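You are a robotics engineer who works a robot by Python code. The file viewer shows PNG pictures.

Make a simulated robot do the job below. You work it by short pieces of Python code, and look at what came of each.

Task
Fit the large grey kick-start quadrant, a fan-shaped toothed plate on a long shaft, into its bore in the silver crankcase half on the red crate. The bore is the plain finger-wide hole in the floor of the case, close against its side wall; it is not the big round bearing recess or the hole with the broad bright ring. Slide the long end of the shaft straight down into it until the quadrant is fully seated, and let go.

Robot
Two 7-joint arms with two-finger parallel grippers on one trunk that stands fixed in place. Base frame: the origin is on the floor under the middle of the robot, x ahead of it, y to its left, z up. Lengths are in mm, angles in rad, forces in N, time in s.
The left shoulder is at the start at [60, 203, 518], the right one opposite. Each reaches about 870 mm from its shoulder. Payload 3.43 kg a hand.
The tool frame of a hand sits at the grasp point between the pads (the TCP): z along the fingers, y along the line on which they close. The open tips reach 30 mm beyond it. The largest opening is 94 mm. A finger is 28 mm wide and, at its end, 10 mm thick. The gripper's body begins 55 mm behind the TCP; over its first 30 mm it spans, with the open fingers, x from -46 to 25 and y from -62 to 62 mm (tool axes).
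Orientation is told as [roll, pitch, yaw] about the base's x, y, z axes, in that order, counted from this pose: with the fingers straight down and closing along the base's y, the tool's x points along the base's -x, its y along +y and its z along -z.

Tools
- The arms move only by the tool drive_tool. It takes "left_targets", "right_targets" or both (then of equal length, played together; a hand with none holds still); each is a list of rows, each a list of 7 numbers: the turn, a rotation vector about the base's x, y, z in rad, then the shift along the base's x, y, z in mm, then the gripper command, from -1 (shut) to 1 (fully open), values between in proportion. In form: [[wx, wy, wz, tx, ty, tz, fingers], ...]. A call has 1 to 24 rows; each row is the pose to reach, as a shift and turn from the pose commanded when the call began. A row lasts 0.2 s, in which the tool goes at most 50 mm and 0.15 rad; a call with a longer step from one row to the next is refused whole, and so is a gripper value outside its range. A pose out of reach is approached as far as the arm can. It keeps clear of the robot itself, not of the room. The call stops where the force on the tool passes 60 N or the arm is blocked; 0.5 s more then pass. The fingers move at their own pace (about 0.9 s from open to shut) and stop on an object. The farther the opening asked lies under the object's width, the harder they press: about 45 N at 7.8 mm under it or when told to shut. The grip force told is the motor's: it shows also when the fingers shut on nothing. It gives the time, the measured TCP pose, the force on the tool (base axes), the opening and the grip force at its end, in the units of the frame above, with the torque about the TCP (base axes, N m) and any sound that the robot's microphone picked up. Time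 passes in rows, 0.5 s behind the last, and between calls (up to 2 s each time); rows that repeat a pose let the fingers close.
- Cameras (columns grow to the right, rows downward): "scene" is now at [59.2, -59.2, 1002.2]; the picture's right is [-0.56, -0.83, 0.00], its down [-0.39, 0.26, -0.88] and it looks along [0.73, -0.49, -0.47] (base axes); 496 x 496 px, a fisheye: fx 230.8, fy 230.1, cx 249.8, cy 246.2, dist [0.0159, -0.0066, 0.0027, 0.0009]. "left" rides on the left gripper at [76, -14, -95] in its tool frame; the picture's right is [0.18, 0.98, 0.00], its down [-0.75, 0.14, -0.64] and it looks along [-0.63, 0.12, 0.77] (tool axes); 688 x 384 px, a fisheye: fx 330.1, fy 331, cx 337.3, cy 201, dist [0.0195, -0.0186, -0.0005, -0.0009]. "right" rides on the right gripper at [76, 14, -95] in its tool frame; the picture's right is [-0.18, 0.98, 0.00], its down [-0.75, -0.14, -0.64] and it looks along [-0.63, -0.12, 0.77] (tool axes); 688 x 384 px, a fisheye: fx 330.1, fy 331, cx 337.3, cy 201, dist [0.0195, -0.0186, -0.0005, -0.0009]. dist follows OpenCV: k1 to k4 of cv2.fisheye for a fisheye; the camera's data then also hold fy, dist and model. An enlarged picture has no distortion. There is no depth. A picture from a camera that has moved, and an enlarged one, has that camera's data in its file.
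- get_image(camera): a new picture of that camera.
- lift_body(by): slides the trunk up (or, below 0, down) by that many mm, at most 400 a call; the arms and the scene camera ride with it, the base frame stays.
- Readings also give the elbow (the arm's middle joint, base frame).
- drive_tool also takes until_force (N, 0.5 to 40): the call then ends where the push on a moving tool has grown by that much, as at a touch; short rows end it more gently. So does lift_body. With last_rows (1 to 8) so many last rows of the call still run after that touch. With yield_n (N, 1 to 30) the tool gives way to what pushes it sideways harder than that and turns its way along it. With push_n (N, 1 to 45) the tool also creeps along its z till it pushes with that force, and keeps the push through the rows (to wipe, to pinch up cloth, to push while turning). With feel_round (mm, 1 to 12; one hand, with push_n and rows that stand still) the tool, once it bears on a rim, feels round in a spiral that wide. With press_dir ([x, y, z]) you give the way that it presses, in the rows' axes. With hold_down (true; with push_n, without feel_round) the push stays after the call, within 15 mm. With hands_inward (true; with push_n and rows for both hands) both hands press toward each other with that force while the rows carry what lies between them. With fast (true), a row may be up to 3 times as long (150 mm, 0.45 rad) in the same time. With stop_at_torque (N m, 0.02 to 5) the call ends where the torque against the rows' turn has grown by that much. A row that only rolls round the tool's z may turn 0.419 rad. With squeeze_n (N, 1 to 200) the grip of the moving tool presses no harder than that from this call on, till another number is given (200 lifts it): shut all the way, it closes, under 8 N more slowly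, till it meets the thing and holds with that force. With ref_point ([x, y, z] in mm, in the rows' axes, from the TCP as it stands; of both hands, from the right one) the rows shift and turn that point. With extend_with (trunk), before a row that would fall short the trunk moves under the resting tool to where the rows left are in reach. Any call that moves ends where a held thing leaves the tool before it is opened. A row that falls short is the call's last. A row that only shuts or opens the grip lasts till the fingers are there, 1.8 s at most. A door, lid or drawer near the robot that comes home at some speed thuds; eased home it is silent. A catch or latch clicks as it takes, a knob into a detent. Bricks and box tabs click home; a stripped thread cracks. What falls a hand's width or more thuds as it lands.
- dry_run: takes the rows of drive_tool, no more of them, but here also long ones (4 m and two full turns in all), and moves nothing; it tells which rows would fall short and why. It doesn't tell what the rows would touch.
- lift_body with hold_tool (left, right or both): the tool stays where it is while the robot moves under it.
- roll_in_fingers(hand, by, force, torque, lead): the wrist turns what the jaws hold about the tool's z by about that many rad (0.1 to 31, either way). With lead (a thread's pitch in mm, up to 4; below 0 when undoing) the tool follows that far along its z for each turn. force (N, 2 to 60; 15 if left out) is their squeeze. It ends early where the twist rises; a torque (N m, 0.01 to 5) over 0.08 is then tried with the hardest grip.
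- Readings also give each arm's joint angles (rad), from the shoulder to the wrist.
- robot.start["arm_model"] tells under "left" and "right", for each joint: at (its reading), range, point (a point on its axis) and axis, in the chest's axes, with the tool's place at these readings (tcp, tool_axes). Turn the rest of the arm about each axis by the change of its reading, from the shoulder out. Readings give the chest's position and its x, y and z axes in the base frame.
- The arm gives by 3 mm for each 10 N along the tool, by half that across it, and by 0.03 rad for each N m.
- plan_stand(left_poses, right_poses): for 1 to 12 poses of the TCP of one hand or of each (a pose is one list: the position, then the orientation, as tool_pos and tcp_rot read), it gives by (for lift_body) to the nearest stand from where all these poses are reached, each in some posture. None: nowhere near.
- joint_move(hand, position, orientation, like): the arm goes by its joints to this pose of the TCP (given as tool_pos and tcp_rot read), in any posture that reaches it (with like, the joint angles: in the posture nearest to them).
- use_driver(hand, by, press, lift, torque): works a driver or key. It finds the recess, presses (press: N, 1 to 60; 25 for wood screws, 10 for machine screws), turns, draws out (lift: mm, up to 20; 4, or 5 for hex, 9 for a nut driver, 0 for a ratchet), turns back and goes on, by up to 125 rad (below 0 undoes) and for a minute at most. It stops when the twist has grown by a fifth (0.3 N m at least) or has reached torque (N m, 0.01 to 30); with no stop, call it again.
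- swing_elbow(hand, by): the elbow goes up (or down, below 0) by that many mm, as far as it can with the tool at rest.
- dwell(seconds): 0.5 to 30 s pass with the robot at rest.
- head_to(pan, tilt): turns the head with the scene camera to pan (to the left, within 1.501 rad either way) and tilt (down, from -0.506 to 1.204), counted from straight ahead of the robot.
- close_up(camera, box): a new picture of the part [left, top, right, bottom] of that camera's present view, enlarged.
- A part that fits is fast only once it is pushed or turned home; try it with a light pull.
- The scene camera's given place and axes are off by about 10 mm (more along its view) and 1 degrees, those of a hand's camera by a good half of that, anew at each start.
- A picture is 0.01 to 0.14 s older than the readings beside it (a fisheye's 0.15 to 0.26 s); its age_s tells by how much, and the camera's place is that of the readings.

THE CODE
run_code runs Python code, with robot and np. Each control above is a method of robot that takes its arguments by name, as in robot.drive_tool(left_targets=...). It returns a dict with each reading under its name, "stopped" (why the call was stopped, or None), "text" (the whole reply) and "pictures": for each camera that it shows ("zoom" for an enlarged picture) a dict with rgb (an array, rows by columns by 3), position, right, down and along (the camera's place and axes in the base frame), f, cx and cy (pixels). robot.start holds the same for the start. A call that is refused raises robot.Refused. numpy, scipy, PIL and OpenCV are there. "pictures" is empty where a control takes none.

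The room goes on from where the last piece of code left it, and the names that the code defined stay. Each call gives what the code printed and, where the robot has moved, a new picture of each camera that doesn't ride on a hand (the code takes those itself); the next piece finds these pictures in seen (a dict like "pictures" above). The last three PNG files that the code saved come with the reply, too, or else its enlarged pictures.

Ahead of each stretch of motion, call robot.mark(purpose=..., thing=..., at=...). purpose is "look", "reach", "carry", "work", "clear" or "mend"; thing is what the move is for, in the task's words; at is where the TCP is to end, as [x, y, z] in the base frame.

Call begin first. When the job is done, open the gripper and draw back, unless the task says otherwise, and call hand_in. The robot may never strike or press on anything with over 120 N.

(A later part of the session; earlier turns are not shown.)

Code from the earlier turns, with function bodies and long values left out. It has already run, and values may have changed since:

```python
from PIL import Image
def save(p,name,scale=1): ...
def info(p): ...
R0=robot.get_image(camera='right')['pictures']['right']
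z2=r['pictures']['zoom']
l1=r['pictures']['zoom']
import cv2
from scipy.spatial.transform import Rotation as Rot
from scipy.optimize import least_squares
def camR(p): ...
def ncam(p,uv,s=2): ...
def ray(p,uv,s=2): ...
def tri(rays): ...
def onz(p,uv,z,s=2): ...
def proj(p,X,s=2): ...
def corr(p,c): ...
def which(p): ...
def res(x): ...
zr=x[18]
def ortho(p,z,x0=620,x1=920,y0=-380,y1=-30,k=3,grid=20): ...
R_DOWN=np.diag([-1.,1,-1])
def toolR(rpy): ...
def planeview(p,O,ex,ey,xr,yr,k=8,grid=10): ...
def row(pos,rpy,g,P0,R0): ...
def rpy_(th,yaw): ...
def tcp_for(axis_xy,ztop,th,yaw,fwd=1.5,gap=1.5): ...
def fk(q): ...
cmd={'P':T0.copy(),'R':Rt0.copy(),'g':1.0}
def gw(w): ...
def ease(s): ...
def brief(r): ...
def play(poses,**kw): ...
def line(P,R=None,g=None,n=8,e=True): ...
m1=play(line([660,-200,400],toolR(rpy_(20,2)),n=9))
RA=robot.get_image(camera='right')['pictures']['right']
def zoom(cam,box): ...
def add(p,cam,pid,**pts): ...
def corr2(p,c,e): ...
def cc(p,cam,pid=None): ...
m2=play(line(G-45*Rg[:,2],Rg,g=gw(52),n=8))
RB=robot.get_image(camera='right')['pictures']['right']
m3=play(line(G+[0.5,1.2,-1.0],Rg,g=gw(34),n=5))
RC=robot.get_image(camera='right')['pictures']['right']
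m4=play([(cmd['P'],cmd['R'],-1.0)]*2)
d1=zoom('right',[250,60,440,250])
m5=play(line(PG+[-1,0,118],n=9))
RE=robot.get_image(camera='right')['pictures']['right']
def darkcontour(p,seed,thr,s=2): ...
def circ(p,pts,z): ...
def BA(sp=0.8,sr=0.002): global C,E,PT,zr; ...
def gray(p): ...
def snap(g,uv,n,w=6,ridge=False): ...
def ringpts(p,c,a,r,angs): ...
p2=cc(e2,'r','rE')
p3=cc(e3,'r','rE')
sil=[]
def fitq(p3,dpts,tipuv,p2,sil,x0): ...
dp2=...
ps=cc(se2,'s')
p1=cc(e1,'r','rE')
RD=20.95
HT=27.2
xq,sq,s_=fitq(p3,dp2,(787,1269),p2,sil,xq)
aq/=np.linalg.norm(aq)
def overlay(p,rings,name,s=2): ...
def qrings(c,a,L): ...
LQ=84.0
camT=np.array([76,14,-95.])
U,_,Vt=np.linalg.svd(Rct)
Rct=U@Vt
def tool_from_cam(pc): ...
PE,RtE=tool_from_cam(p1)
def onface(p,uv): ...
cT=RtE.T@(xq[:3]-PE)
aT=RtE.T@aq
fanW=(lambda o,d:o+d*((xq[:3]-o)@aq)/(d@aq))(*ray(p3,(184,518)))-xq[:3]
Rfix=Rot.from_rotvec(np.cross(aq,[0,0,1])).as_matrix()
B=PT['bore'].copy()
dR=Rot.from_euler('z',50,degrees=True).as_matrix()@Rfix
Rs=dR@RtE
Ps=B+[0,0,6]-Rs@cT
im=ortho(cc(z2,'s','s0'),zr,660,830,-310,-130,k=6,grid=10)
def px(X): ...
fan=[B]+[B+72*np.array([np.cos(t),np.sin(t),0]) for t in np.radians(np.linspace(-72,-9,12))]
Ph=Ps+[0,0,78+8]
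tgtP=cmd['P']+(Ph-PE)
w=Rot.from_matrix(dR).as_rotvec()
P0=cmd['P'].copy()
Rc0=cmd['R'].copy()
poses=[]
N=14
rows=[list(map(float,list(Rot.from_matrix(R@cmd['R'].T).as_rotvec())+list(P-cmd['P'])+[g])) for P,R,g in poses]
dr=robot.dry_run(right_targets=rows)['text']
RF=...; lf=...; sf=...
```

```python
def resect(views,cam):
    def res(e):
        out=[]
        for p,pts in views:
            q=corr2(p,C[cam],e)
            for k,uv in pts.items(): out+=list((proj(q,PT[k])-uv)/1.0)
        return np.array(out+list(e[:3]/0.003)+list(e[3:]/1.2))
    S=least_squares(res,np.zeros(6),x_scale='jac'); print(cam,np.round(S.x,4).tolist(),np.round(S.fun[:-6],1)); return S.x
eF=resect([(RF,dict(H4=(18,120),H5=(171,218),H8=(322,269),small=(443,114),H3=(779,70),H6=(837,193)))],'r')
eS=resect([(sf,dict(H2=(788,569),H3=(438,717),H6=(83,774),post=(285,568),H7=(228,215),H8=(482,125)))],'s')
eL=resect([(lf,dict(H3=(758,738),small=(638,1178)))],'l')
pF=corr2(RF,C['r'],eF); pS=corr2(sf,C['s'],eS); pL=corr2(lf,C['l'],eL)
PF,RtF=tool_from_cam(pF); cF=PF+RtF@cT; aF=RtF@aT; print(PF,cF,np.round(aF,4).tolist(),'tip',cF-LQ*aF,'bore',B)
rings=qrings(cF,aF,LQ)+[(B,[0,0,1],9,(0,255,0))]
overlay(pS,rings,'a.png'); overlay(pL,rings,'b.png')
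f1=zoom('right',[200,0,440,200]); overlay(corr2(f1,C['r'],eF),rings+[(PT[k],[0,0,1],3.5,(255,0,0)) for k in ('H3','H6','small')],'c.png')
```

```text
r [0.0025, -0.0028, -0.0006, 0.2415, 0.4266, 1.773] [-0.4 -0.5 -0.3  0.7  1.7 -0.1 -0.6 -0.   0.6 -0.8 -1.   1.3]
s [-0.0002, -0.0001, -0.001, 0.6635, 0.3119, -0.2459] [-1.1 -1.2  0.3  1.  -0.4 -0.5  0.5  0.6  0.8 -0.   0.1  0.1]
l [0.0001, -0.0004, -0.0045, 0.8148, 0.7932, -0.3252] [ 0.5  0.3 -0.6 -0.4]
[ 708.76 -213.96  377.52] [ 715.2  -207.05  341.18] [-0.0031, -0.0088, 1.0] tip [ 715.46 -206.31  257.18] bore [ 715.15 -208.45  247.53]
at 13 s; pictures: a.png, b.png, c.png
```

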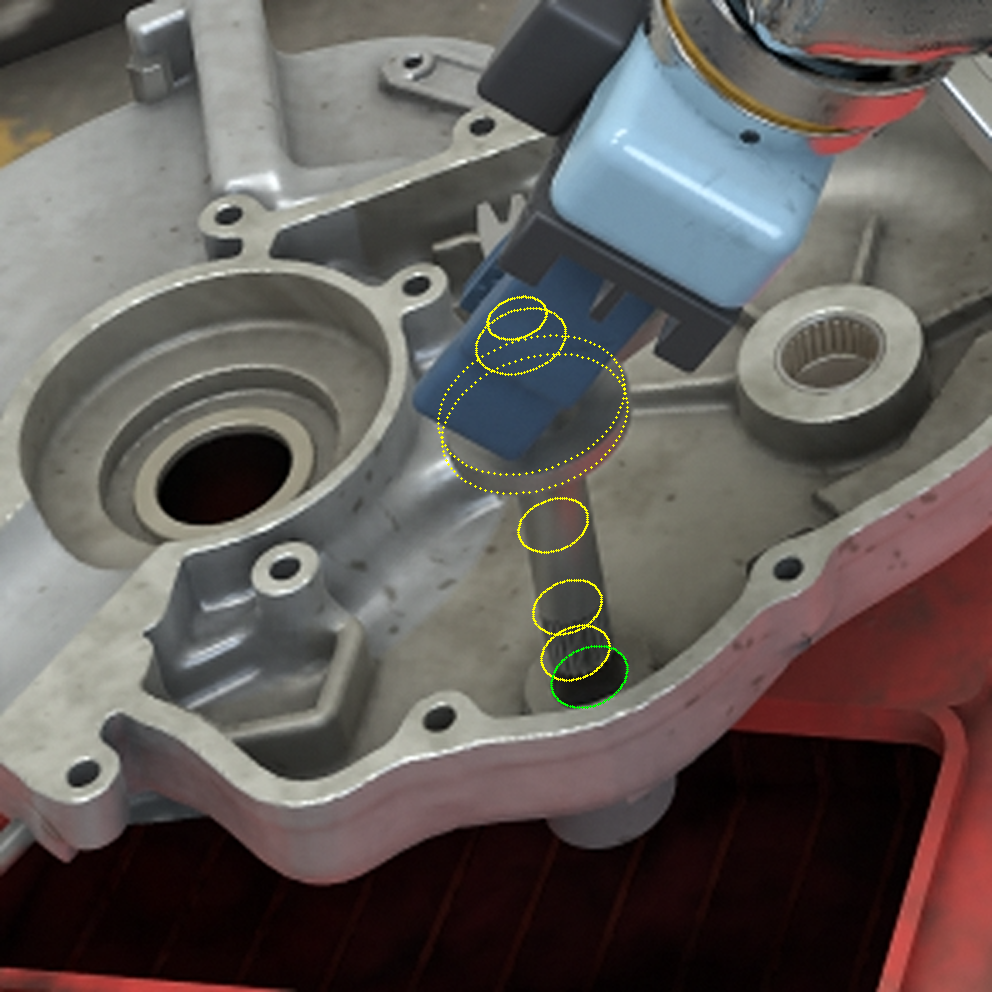

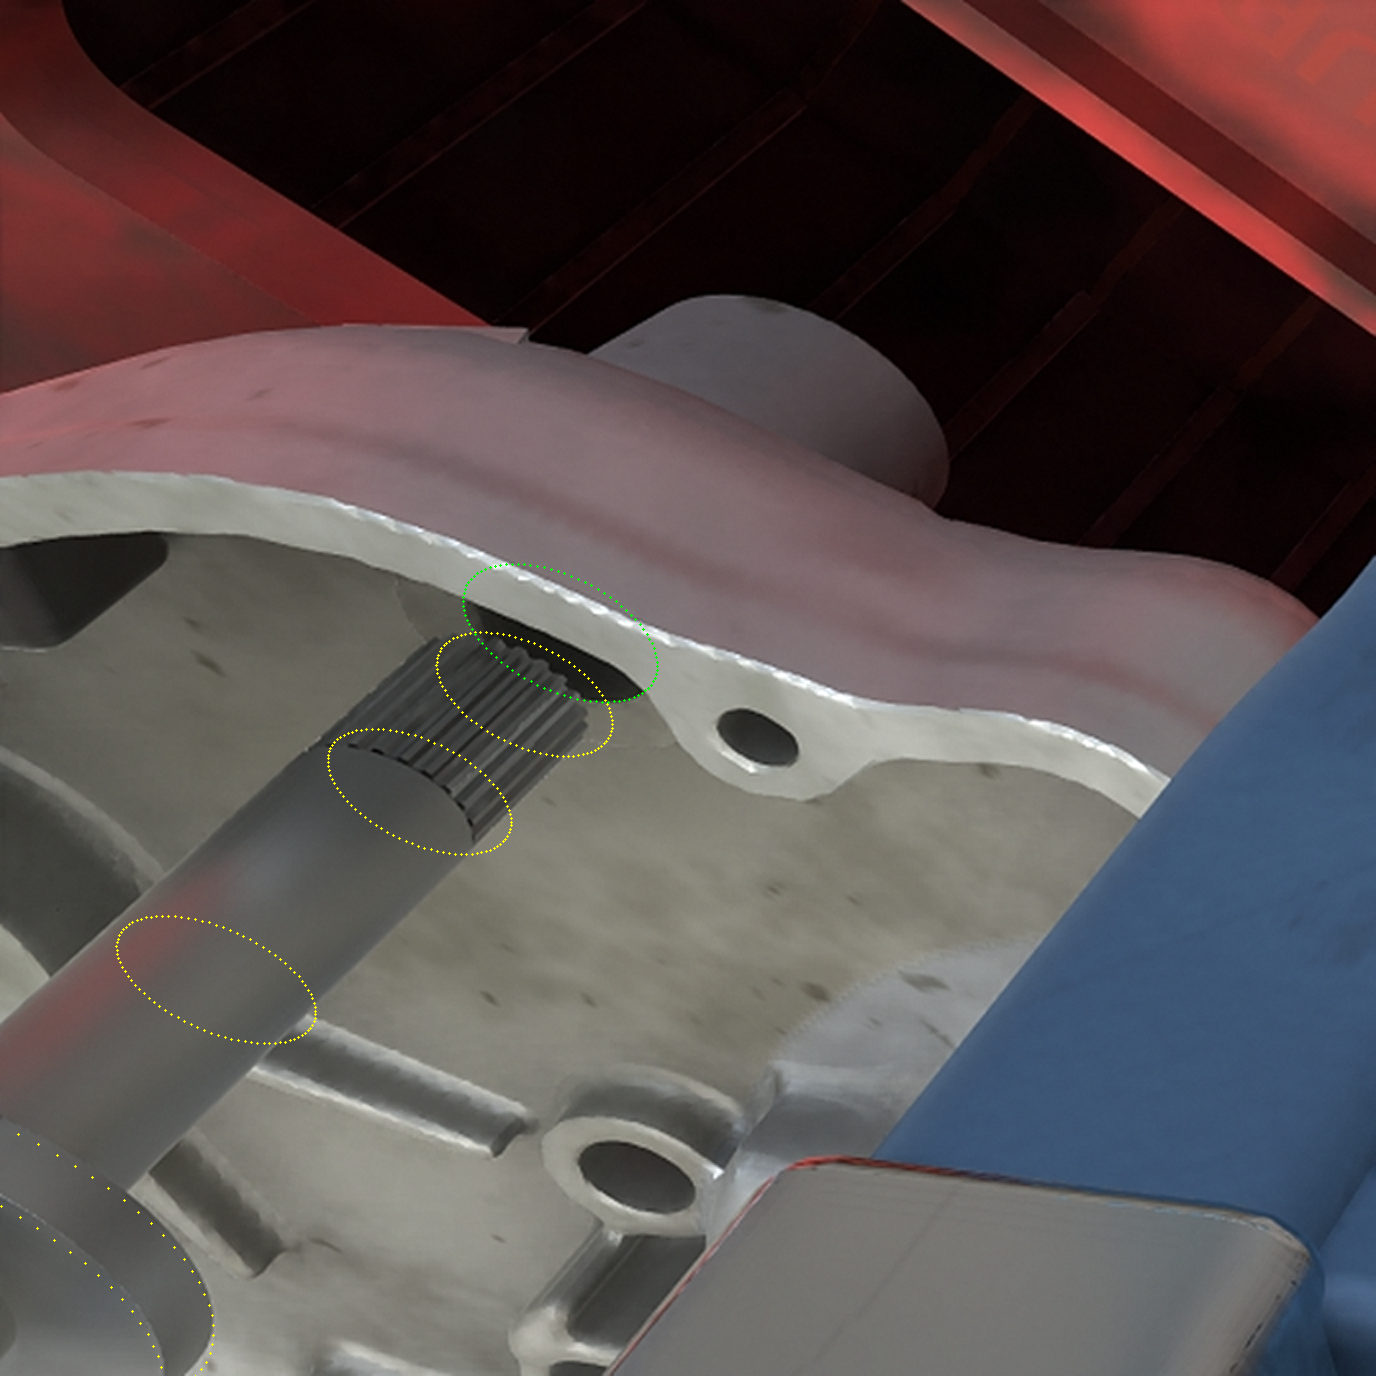

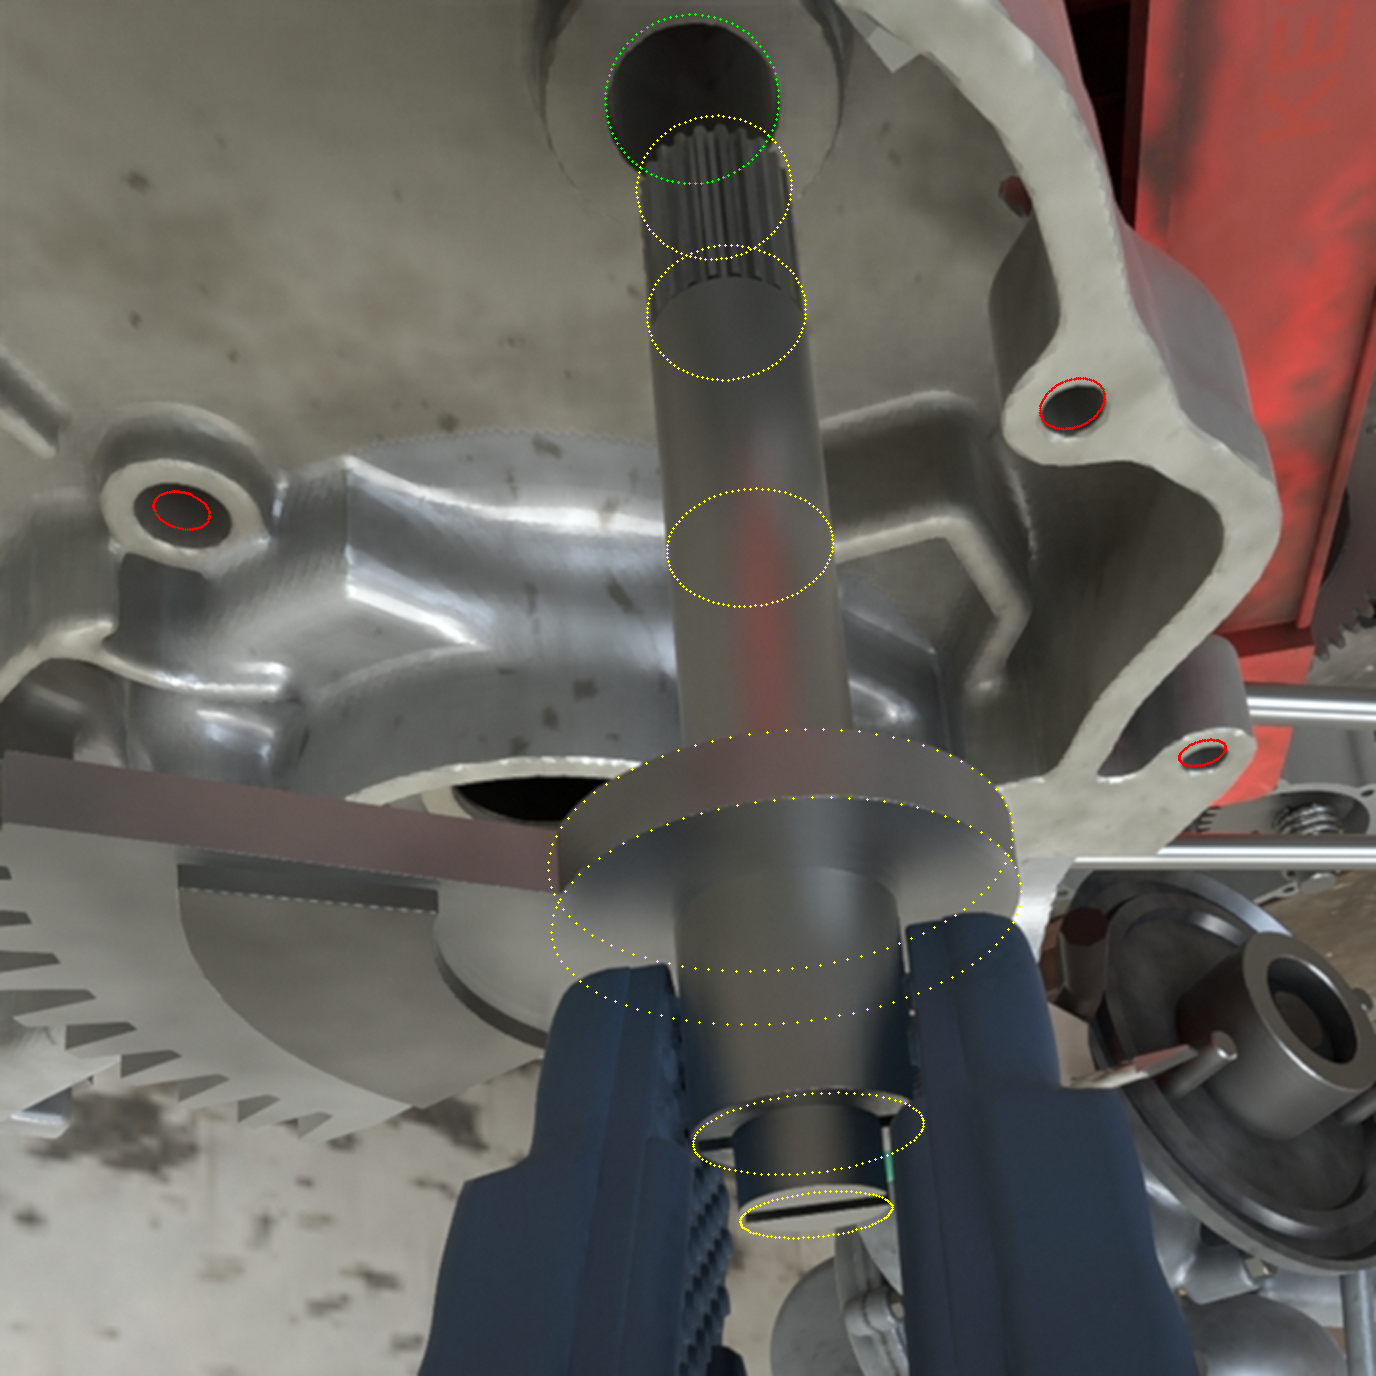

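```python
lw=zoom('left',[20,140,170,290]); 
def holec(p,pc,k,thr=None):
    q=proj(pc,PT[k]); g=cv2.cvtColor(cv2.resize(np.array(p['rgb']).astype(np.uint8),None,fx=2,fy=2,interpolation=cv2.INTER_CUBIC),cv2.COLOR_RGB2GRAY)
    return q
# left camera has not moved: match the patches of its first picture
def match(pa,uv,pb,guess,w=14,s=12):
    A=cv2.resize(gray(pa),None,fx=2,fy=2,interpolation=cv2.INTER_CUBIC).astype(np.float32); Bm=cv2.resize(gray(pb),None,fx=2,fy=2,interpolation=cv2.INTER_CUBIC).astype(np.float32)
    u,v=map(int,uv); gu,gv=map(int,guess); w*=2
    M=cv2.matchTemplate(Bm[gv-w-s:gv+w+s+1,gu-w-s:gu+w+s+1],A[v-w:v+w+1,u-w:u+w+1],cv2.TM_CCOEFF_NORMED); j,i=np.unravel_index(M.argmax(),M.shape); return (gu+i-s,gv+j-s),M.max()
pts={}
for k,uv in dict(H1=(246,459),H2=(639,468),H3=(1056,544),H4=(338,770),small=(1003,729)).items():
    q,sc=match(l1,uv,lw,uv); print(k,uv,q,sc)
    if sc>0.9: pts[k]=q
eL=resect([(lw,pts),(lf,dict(H3=(758,738),small=(638,1178)))],'l'); pL=corr2(lf,C['l'],eL)
eF=resect([(RF,dict(H4=(18,120),H5=(171,218),H8=(322,269))),(f1,dict(H3=(1074,406),H6=(1203,755),small=(182,511),bore=(693,104)))],'r'); pF=corr2(f1,C['r'],eF)
gl=gray(lf); gf=gray(f1)
def edge(g,a,b,n=12):
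    a=np.array(a,float);b=np.array(b,float);d=(b-a)/np.linalg.norm(b-a); return [snap(g,a+(b-a)*t,(d[1],-d[0]),w=5)[0] for t in np.linspace(0,1,n)]
sL=edge(gl,(305,752),(165,878))+edge(gl,(45,983),(5,1019),3)+edge(gl,(470,846),(310,1010))+edge(gl,(245,1078),(195,1128),4)
sF=edge(gf,(650,335),(661,480))+edge(gf,(664,515),(676,670),6)+edge(gf,(809,335),(819,420),8)+edge(gf,(825,470),(836,570),5)
cD=(PF+RtF@cT)
def res(x):
    c=np.array([x[0],x[1],257.]);a=np.array([x[2],x[3],1]);out=[]
    for p,S_ in ((pL,sL),(pF,sF)):
        for uv in S_:
            o,d=ray(p,uv);n=np.cross(d,a);n/=np.linalg.norm(n);out.append((abs(n@(c-o))-x[4])/0.08)
    return np.array(out)
S=least_squares(res,[715,-207,0,0,8],x_scale='jac',loss='soft_l1'); print(np.round(S.x,4).tolist(),np.round(S.fun,1))
tipW=np.array([S.x[0],S.x[1],257.]); aW=np.array([S.x[2],S.x[3],1]); aW/=np.linalg.norm(aW)
PF,RtF=tool_from_cam(pF); print(PF,PF+RtF@cT,tipW+84*aW)
rings=qrings(tipW+84*aW,aW,LQ)+[(B,[0,0,1],9,(0,255,0))]+[(B-[0,0,50],[0,0,1],14,(255,0,255))]
overlay(pS,rings,'a.png'); overlay(pL,rings,'b.png'); overlay(pF,rings,'c.png')
```

```text
H1 (246, 459) (np.int64(244), np.int64(461)) 0.97001916
H2 (639, 468) (np.int64(638), np.int64(470)) 0.9802333
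H3 (1056, 544) (np.int64(1056), np.int64(545)) 0.9821859
H4 (338, 770) (np.int64(336), np.int64(772)) 0.9716884
small (1003, 729) (np.int64(1003), np.int64(731)) 0.9608136
l [-0.0022, 0.0004, -0.0019, 1.1891, 0.0978, -1.3322] [-0.2  0.1 -0.4 -0.3  0.5  0.8  1.5  0.9  1.3  0.8  0.9 -0.1 -2.4 -1. ]
r [0.0011, -0.0034, -0.0003, 0.386, 0.6295, 1.4605] [-0.8 -0.8 -0.6  0.7  1.5  0.1 -0.6 -0.3  0.2 -0.1 -0.3  0.1  0.6  0.3]
[714.7315, -207.5015, 0.001, 0.0048, 7.8443] [-0.7  1.1  0.4  0.4  0.2  0.4 -0.  -0.3 -1.  -1.5 -1.7 -1.2  1.   1.5  0.8 -0.9  0.  -0.1  0.1  0.2  0.3 -0.1 -0.2  0.2 -0.7 -1.3 -0.1  0.5  0.4  0.3  0.7
 -1.6 -0.5 -0.2 -0.3 -0.   0.2  0.1  0.4  0.   0.3 -0.7 -1.4  1.   1.5 -0.7 -1.1  2.3  2.5 -0.5 -0.3 -0.3 -0.7 -0.7 -0.8 -0.8  0.3  2.3  1.7  1.7 -0.1  0.7]
[ 708.9  -213.77  377.15] [ 715.36 -206.91  340.8 ] [ 714.81 -207.09  341.  ]
at 13 s; pictures: a.png, b.png, c.png
```

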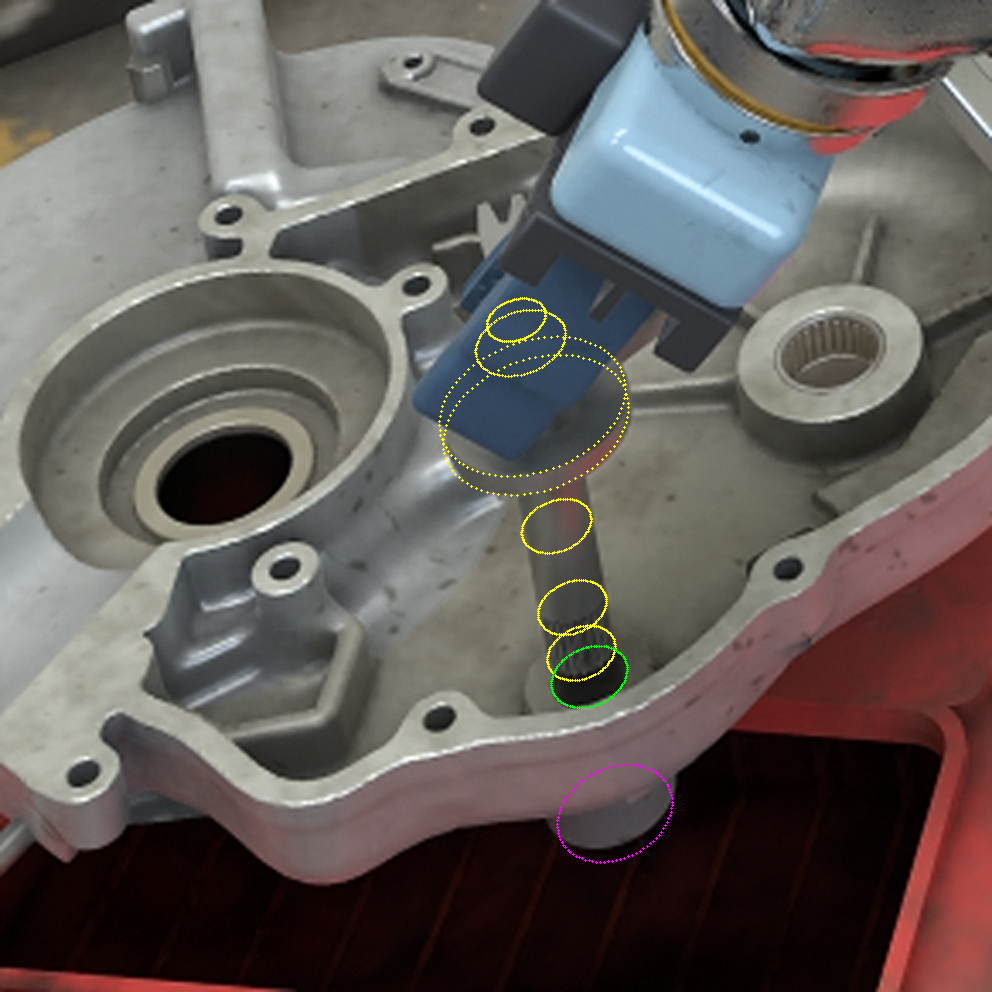

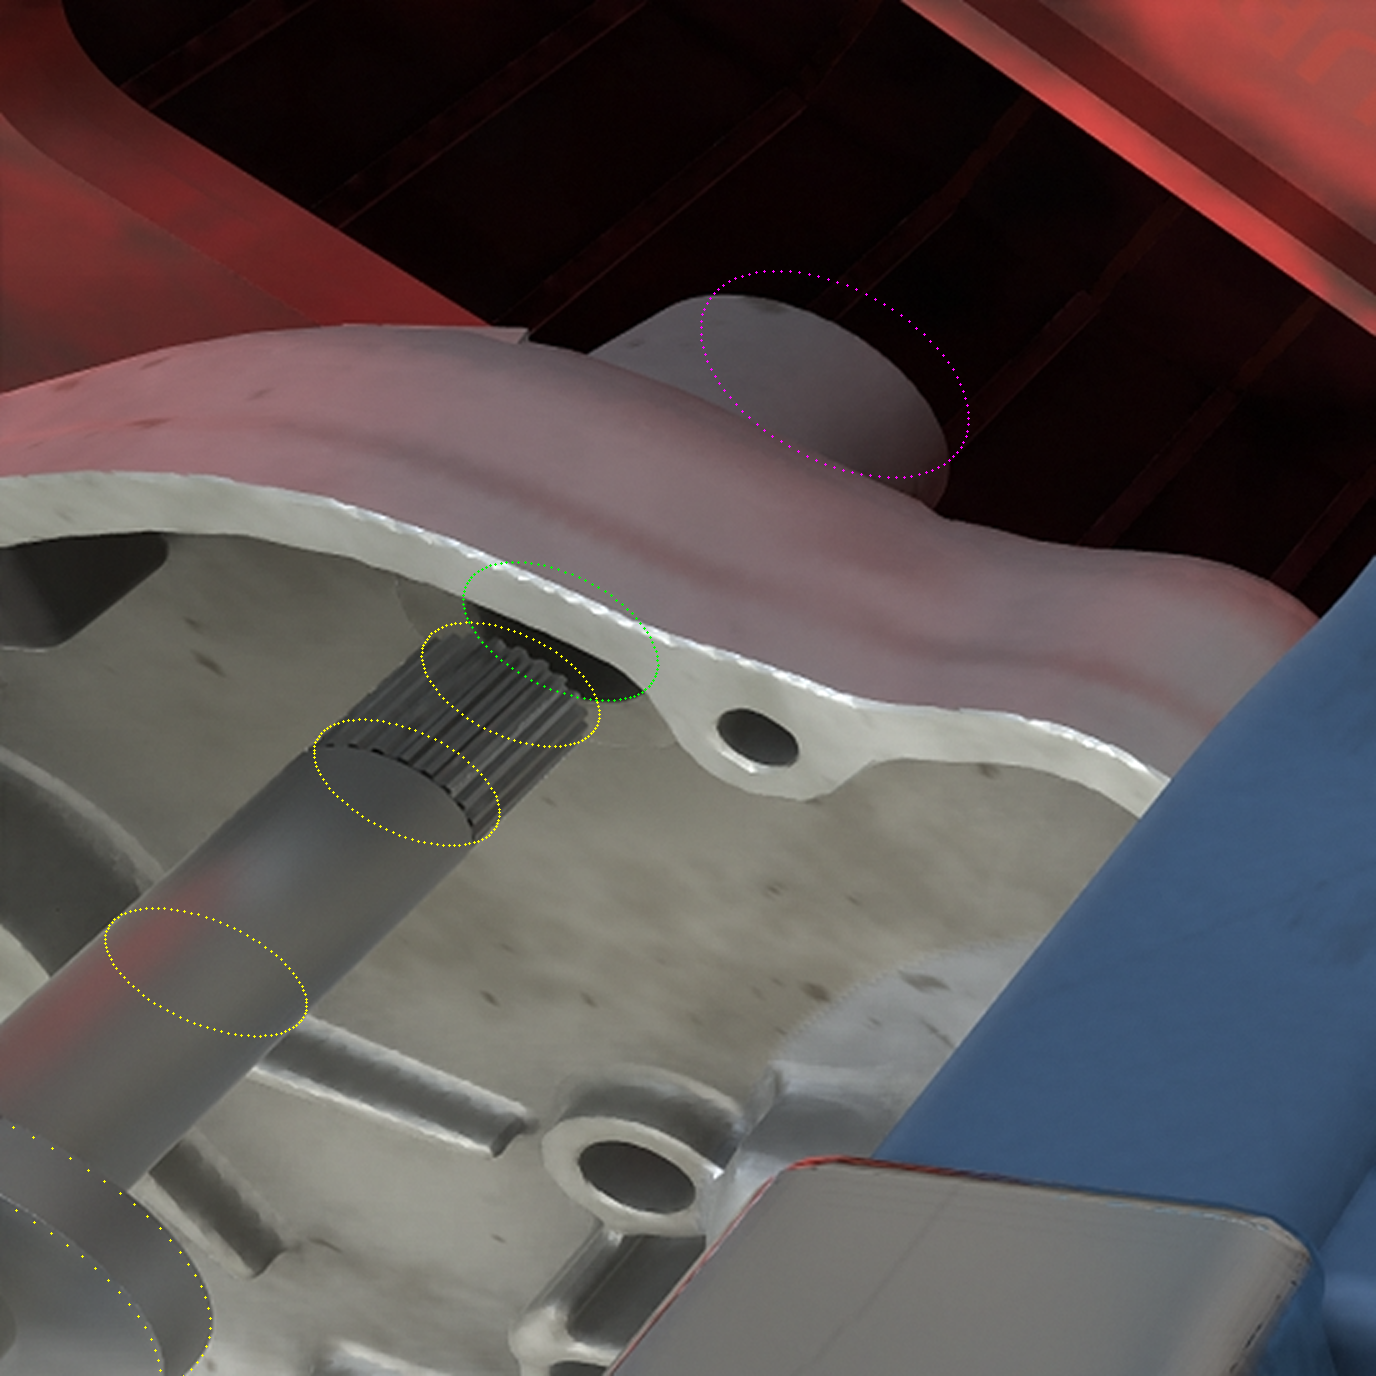

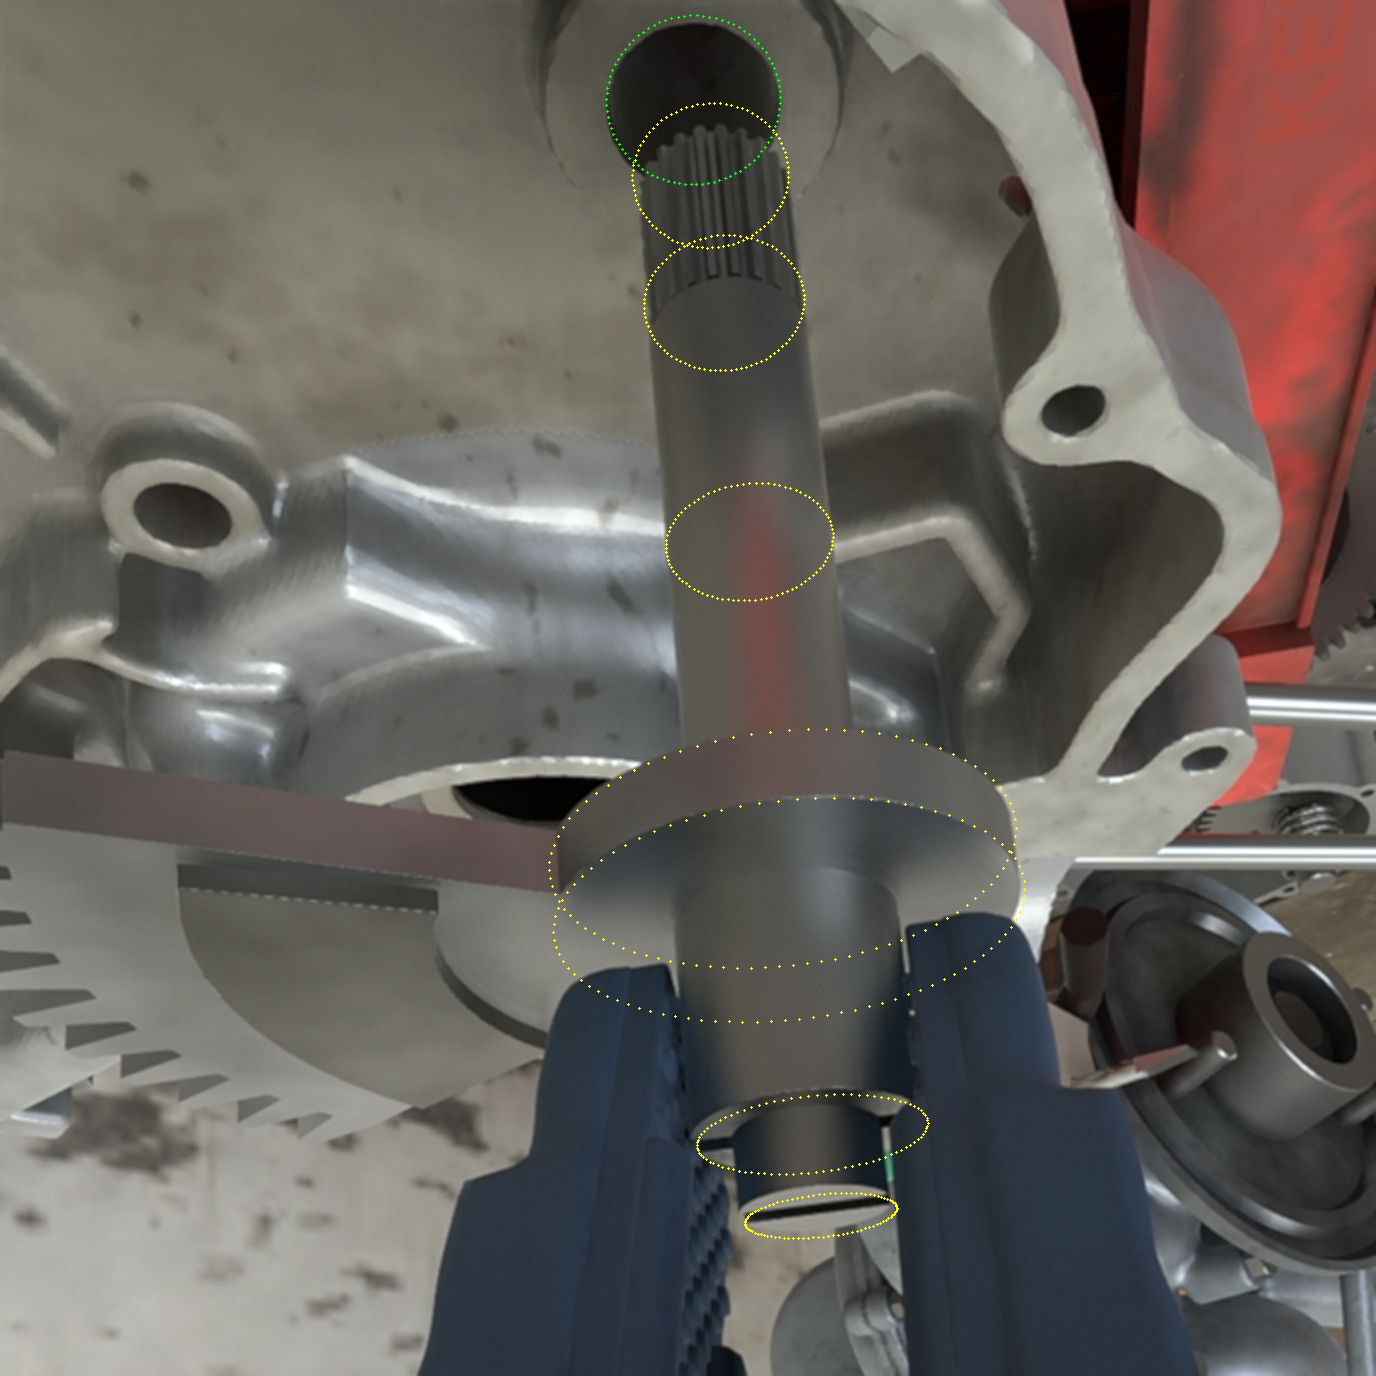

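```python
Pi=cmd['P'].copy(); dxy=np.array([0.4,-1.25,0])
zs=[2,5,8,12,16]+list(range(21,82,5))+[84,86.5,88.5,90.5,92.5]
print(len(zs))
robot.mark(purpose='work',thing='kick-start quadrant into its bore',at=(Pi+dxy-[0,0,88]).round(1).tolist())
m7=play([(Pi+dxy-[0,0,z],cmd['R'],-1.0) for z in zs],until_force=9)
print(m7['text'])
RG=robot.get_image(camera='right')['pictures']['right']; save(RG,'a.png',2)
sg=zoom('scene',[165,305,205,345]); save(sg,'b.png',2)
lg=zoom('left',[70,150,160,240]); save(lg,'c.png',2)
```

```text
23
stopped: stopped in row 23 (right hand): the force on the tool changed by as much as was asked; the commanded pose now lies on the row's line, as far along as the tool got
{'t': 18.6, 'right_tool_pos': [708.5, -215.8, 287.2], 'right_tcp_rot': [-0.009, -0.617, 0.874], 'right_contact_force': [-0.8, 1.6, -0.4], 'right_torque': [0.06, 0.07, -0.02], 'right_width': 19.6, 'right_grip_force': 45.2, 'right_joint angles': [0.433, 1.061, 0.424, 1.227, -0.255, 0.553, -1.031], 'right_elbow': [350.4, -362.2, 604.3], "right joints allow a turn about the tool's z of": [4.887, -2.443], 'chest position': [1.0, -0.5, 515.9]}
t: 18.6
left_tool_pos: [529.6, 59.1, 438.3]
left_tcp_rot: [0.001, 0.0, 0.0]
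left_contact_force: [-0.3, -0.9, -0.8]
left_torque: [0.0, 0.01, 0.0]
left_width: 94.0
left_grip_force: 0.0
left_joint angles: [-0.483, 0.656, -0.169, 1.63, -0.271, 0.998, 0.506]
left_elbow: [276.3, 190.0, 786.9]
right_tool_pos: [708.5, -215.8, 287.2]
right_tcp_rot: [-0.009, -0.617, 0.874]
right_contact_force: [-0.8, 1.6, -0.4]
right_torque: [0.06, 0.07, -0.02]
right_width: 19.6
right_grip_force: 45.2
right_joint angles: [0.433, 1.061, 0.424, 1.227, -0.255, 0.553, -1.031]
right_elbow: [350.4, -362.2, 604.3]
right joints allow a turn about the tool's z of: [4.887, -2.443]
trunk travel left (down, up): [-73.0, 177.0]
chest position: [1.0, -0.5, 515.9]
chest axes: [[1.0, 0.0, -0.0032], [0.0, 1.0, 0.0008], [0.0032, -0.0008, 1.0]]
head pan, tilt: [-0.593, 0.49]
stopped in row 23 (right hand): the force on the tool changed by as much as was asked; the commanded pose now lies on the row's line, as far along as the tool got
at 19 s; pictures: scene, a.png, b.png, c.png
```

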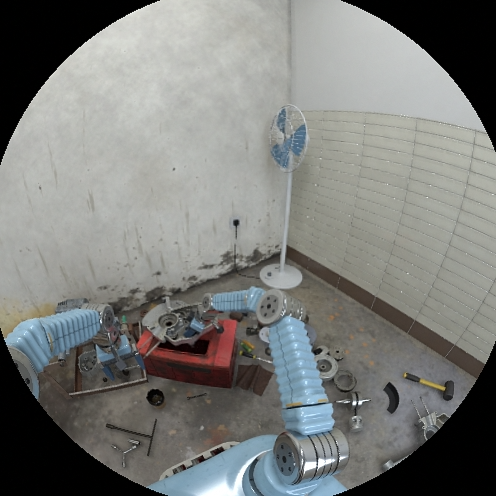

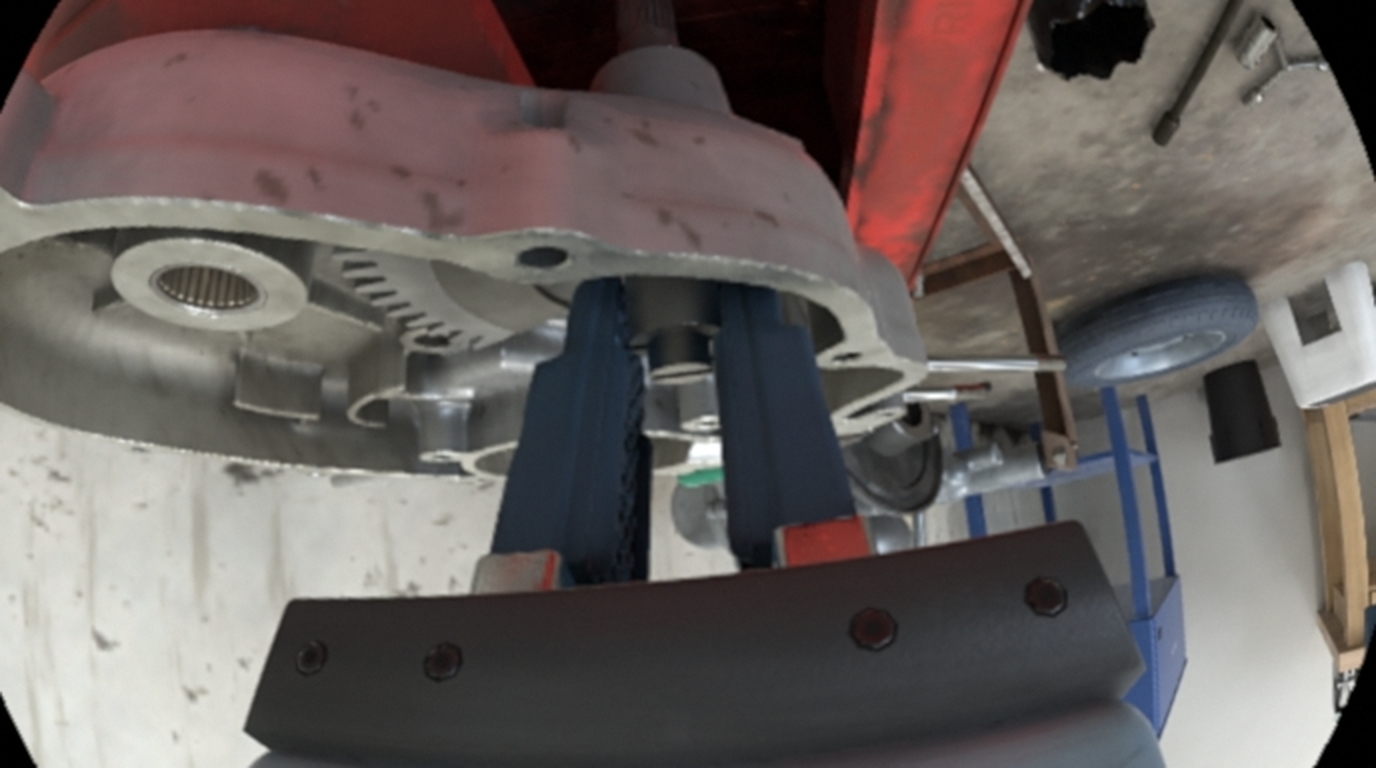

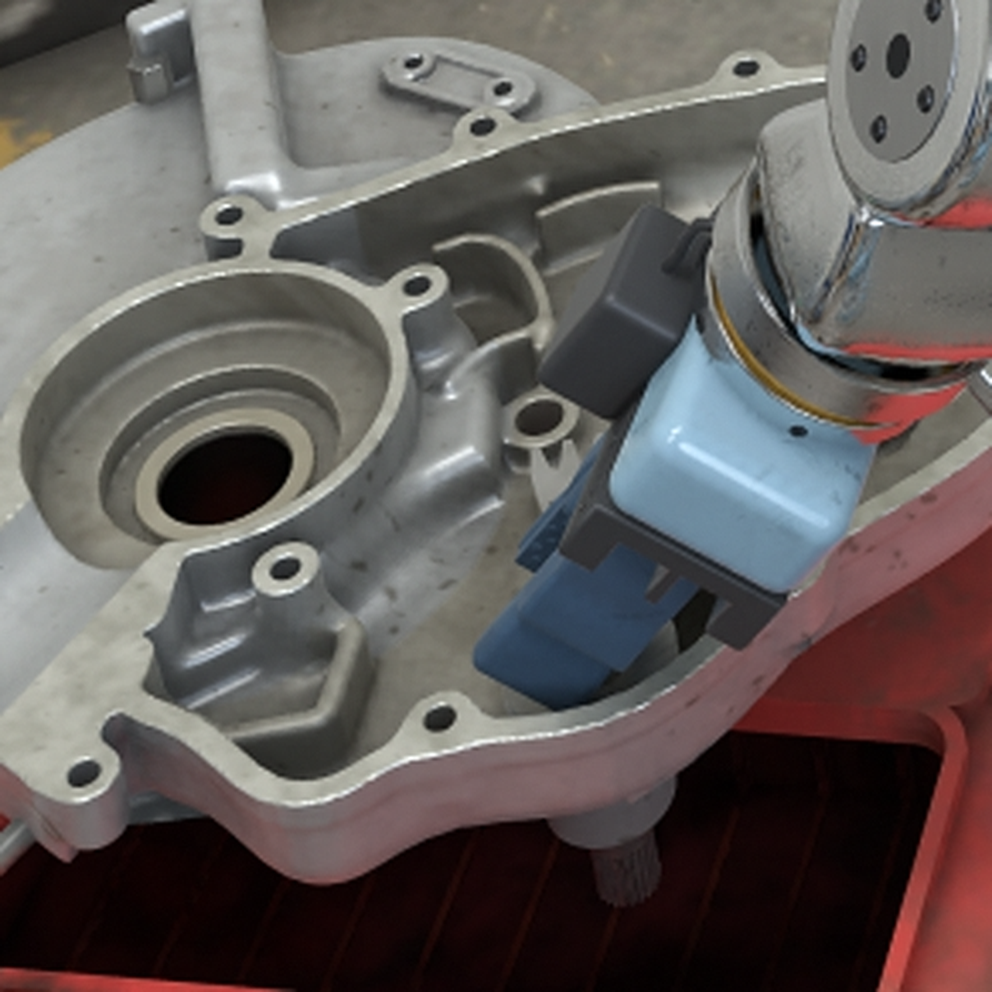

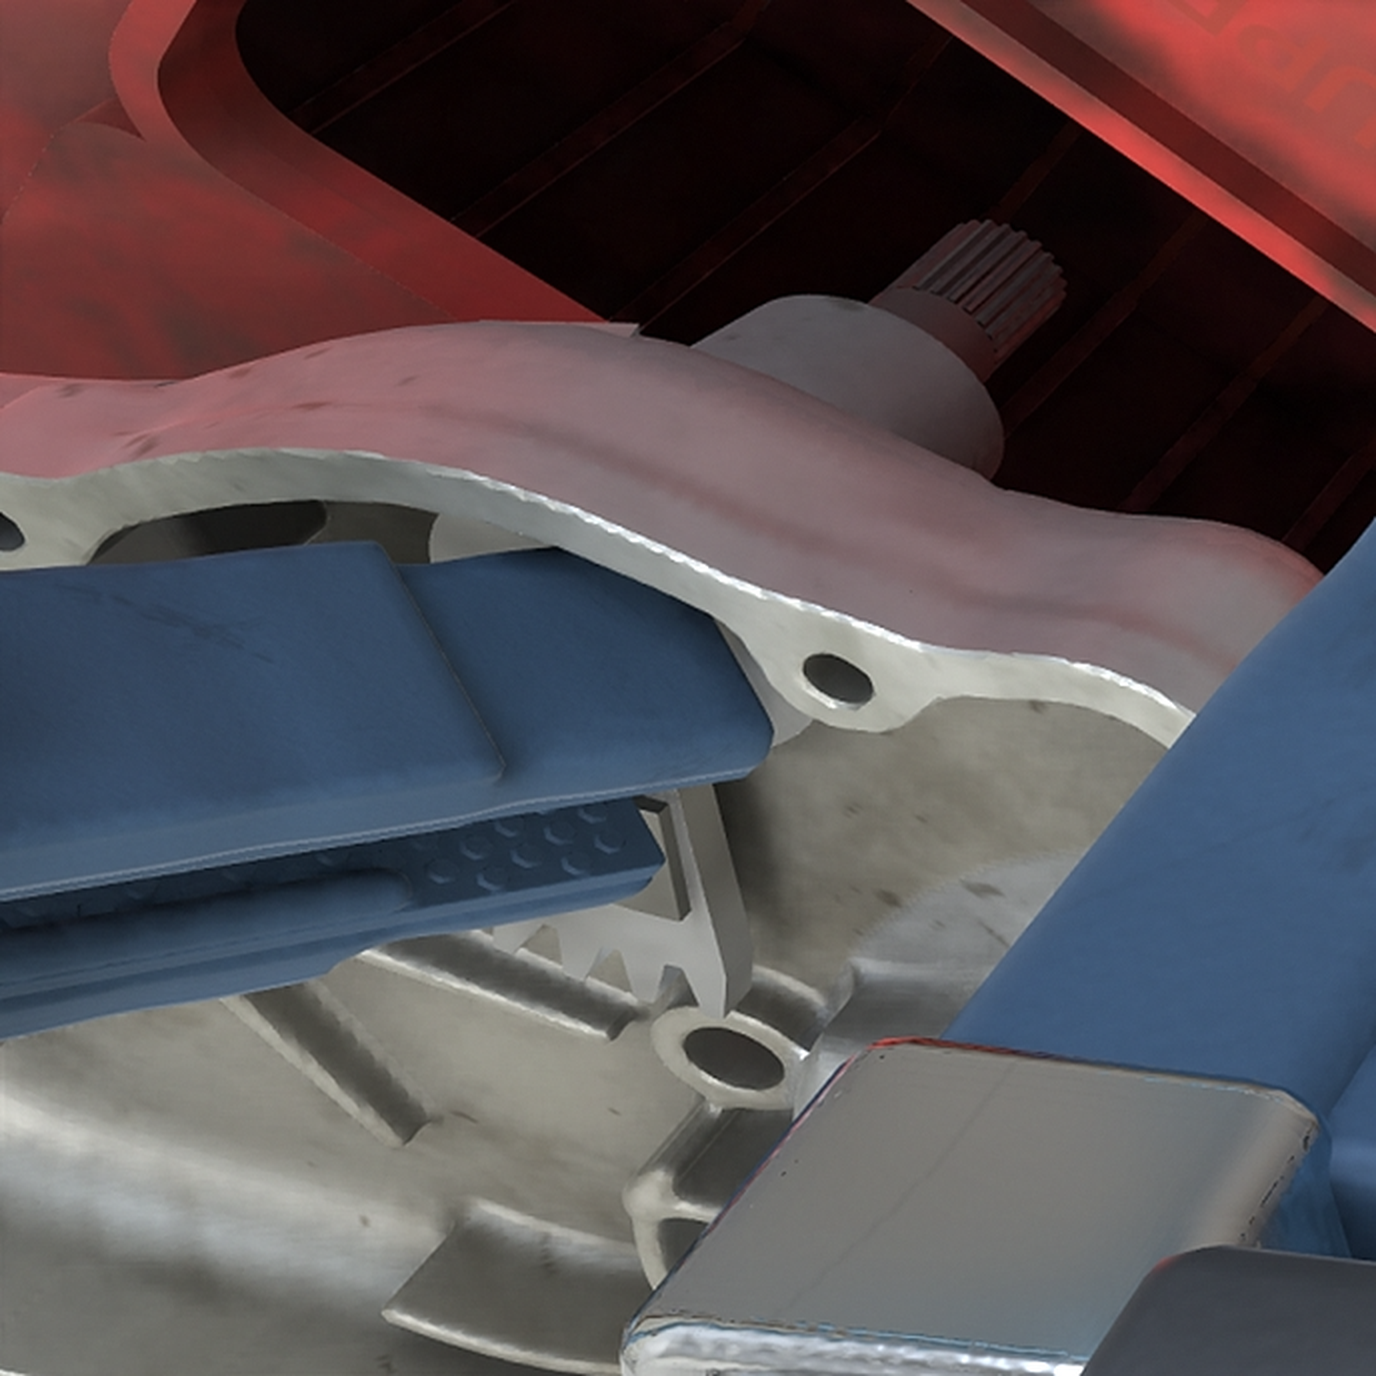

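```python
eG=resect([(RG,dict(H2=(544,257),H3=(848,356),small=(433,341),ring=(208,288)))],'r'); pG=corr2(RG,C['r'],eG); PGt,RtG=tool_from_cam(pG)
print('disc top',PGt+RtG@cT,'expected',B+[0,0,6])
eL=resect([(lg,dict(H3=(838,679),small=(735,1058)))],'l'); pL=corr2(lg,C['l'],eL)
overlay(pL,[(B+[0,0,6-82.5],[0,0,1],8,(255,255,0)),(B+[0,0,6],[0,0,1],21,(255,255,0)),(B+[0,0,6],[0,0,1],71,(255,255,0))],'a.png')
```

```text
r [-0.0007, -0.0038, -0.0002, -0.3099, 0.8381, 0.5084] [ 0.6 -1.2 -1.   0.7  1.  -0.4 -0.8  1.6]
disc top [ 716.15 -208.76  253.67] expected [ 715.15 -208.45  253.53]
l [0.0001, -0.0004, -0.0043, 0.3554, 0.9163, -0.5529] [ 0.6  0.2 -0.6 -0.3]
at 19 s; pictures: a.png
```

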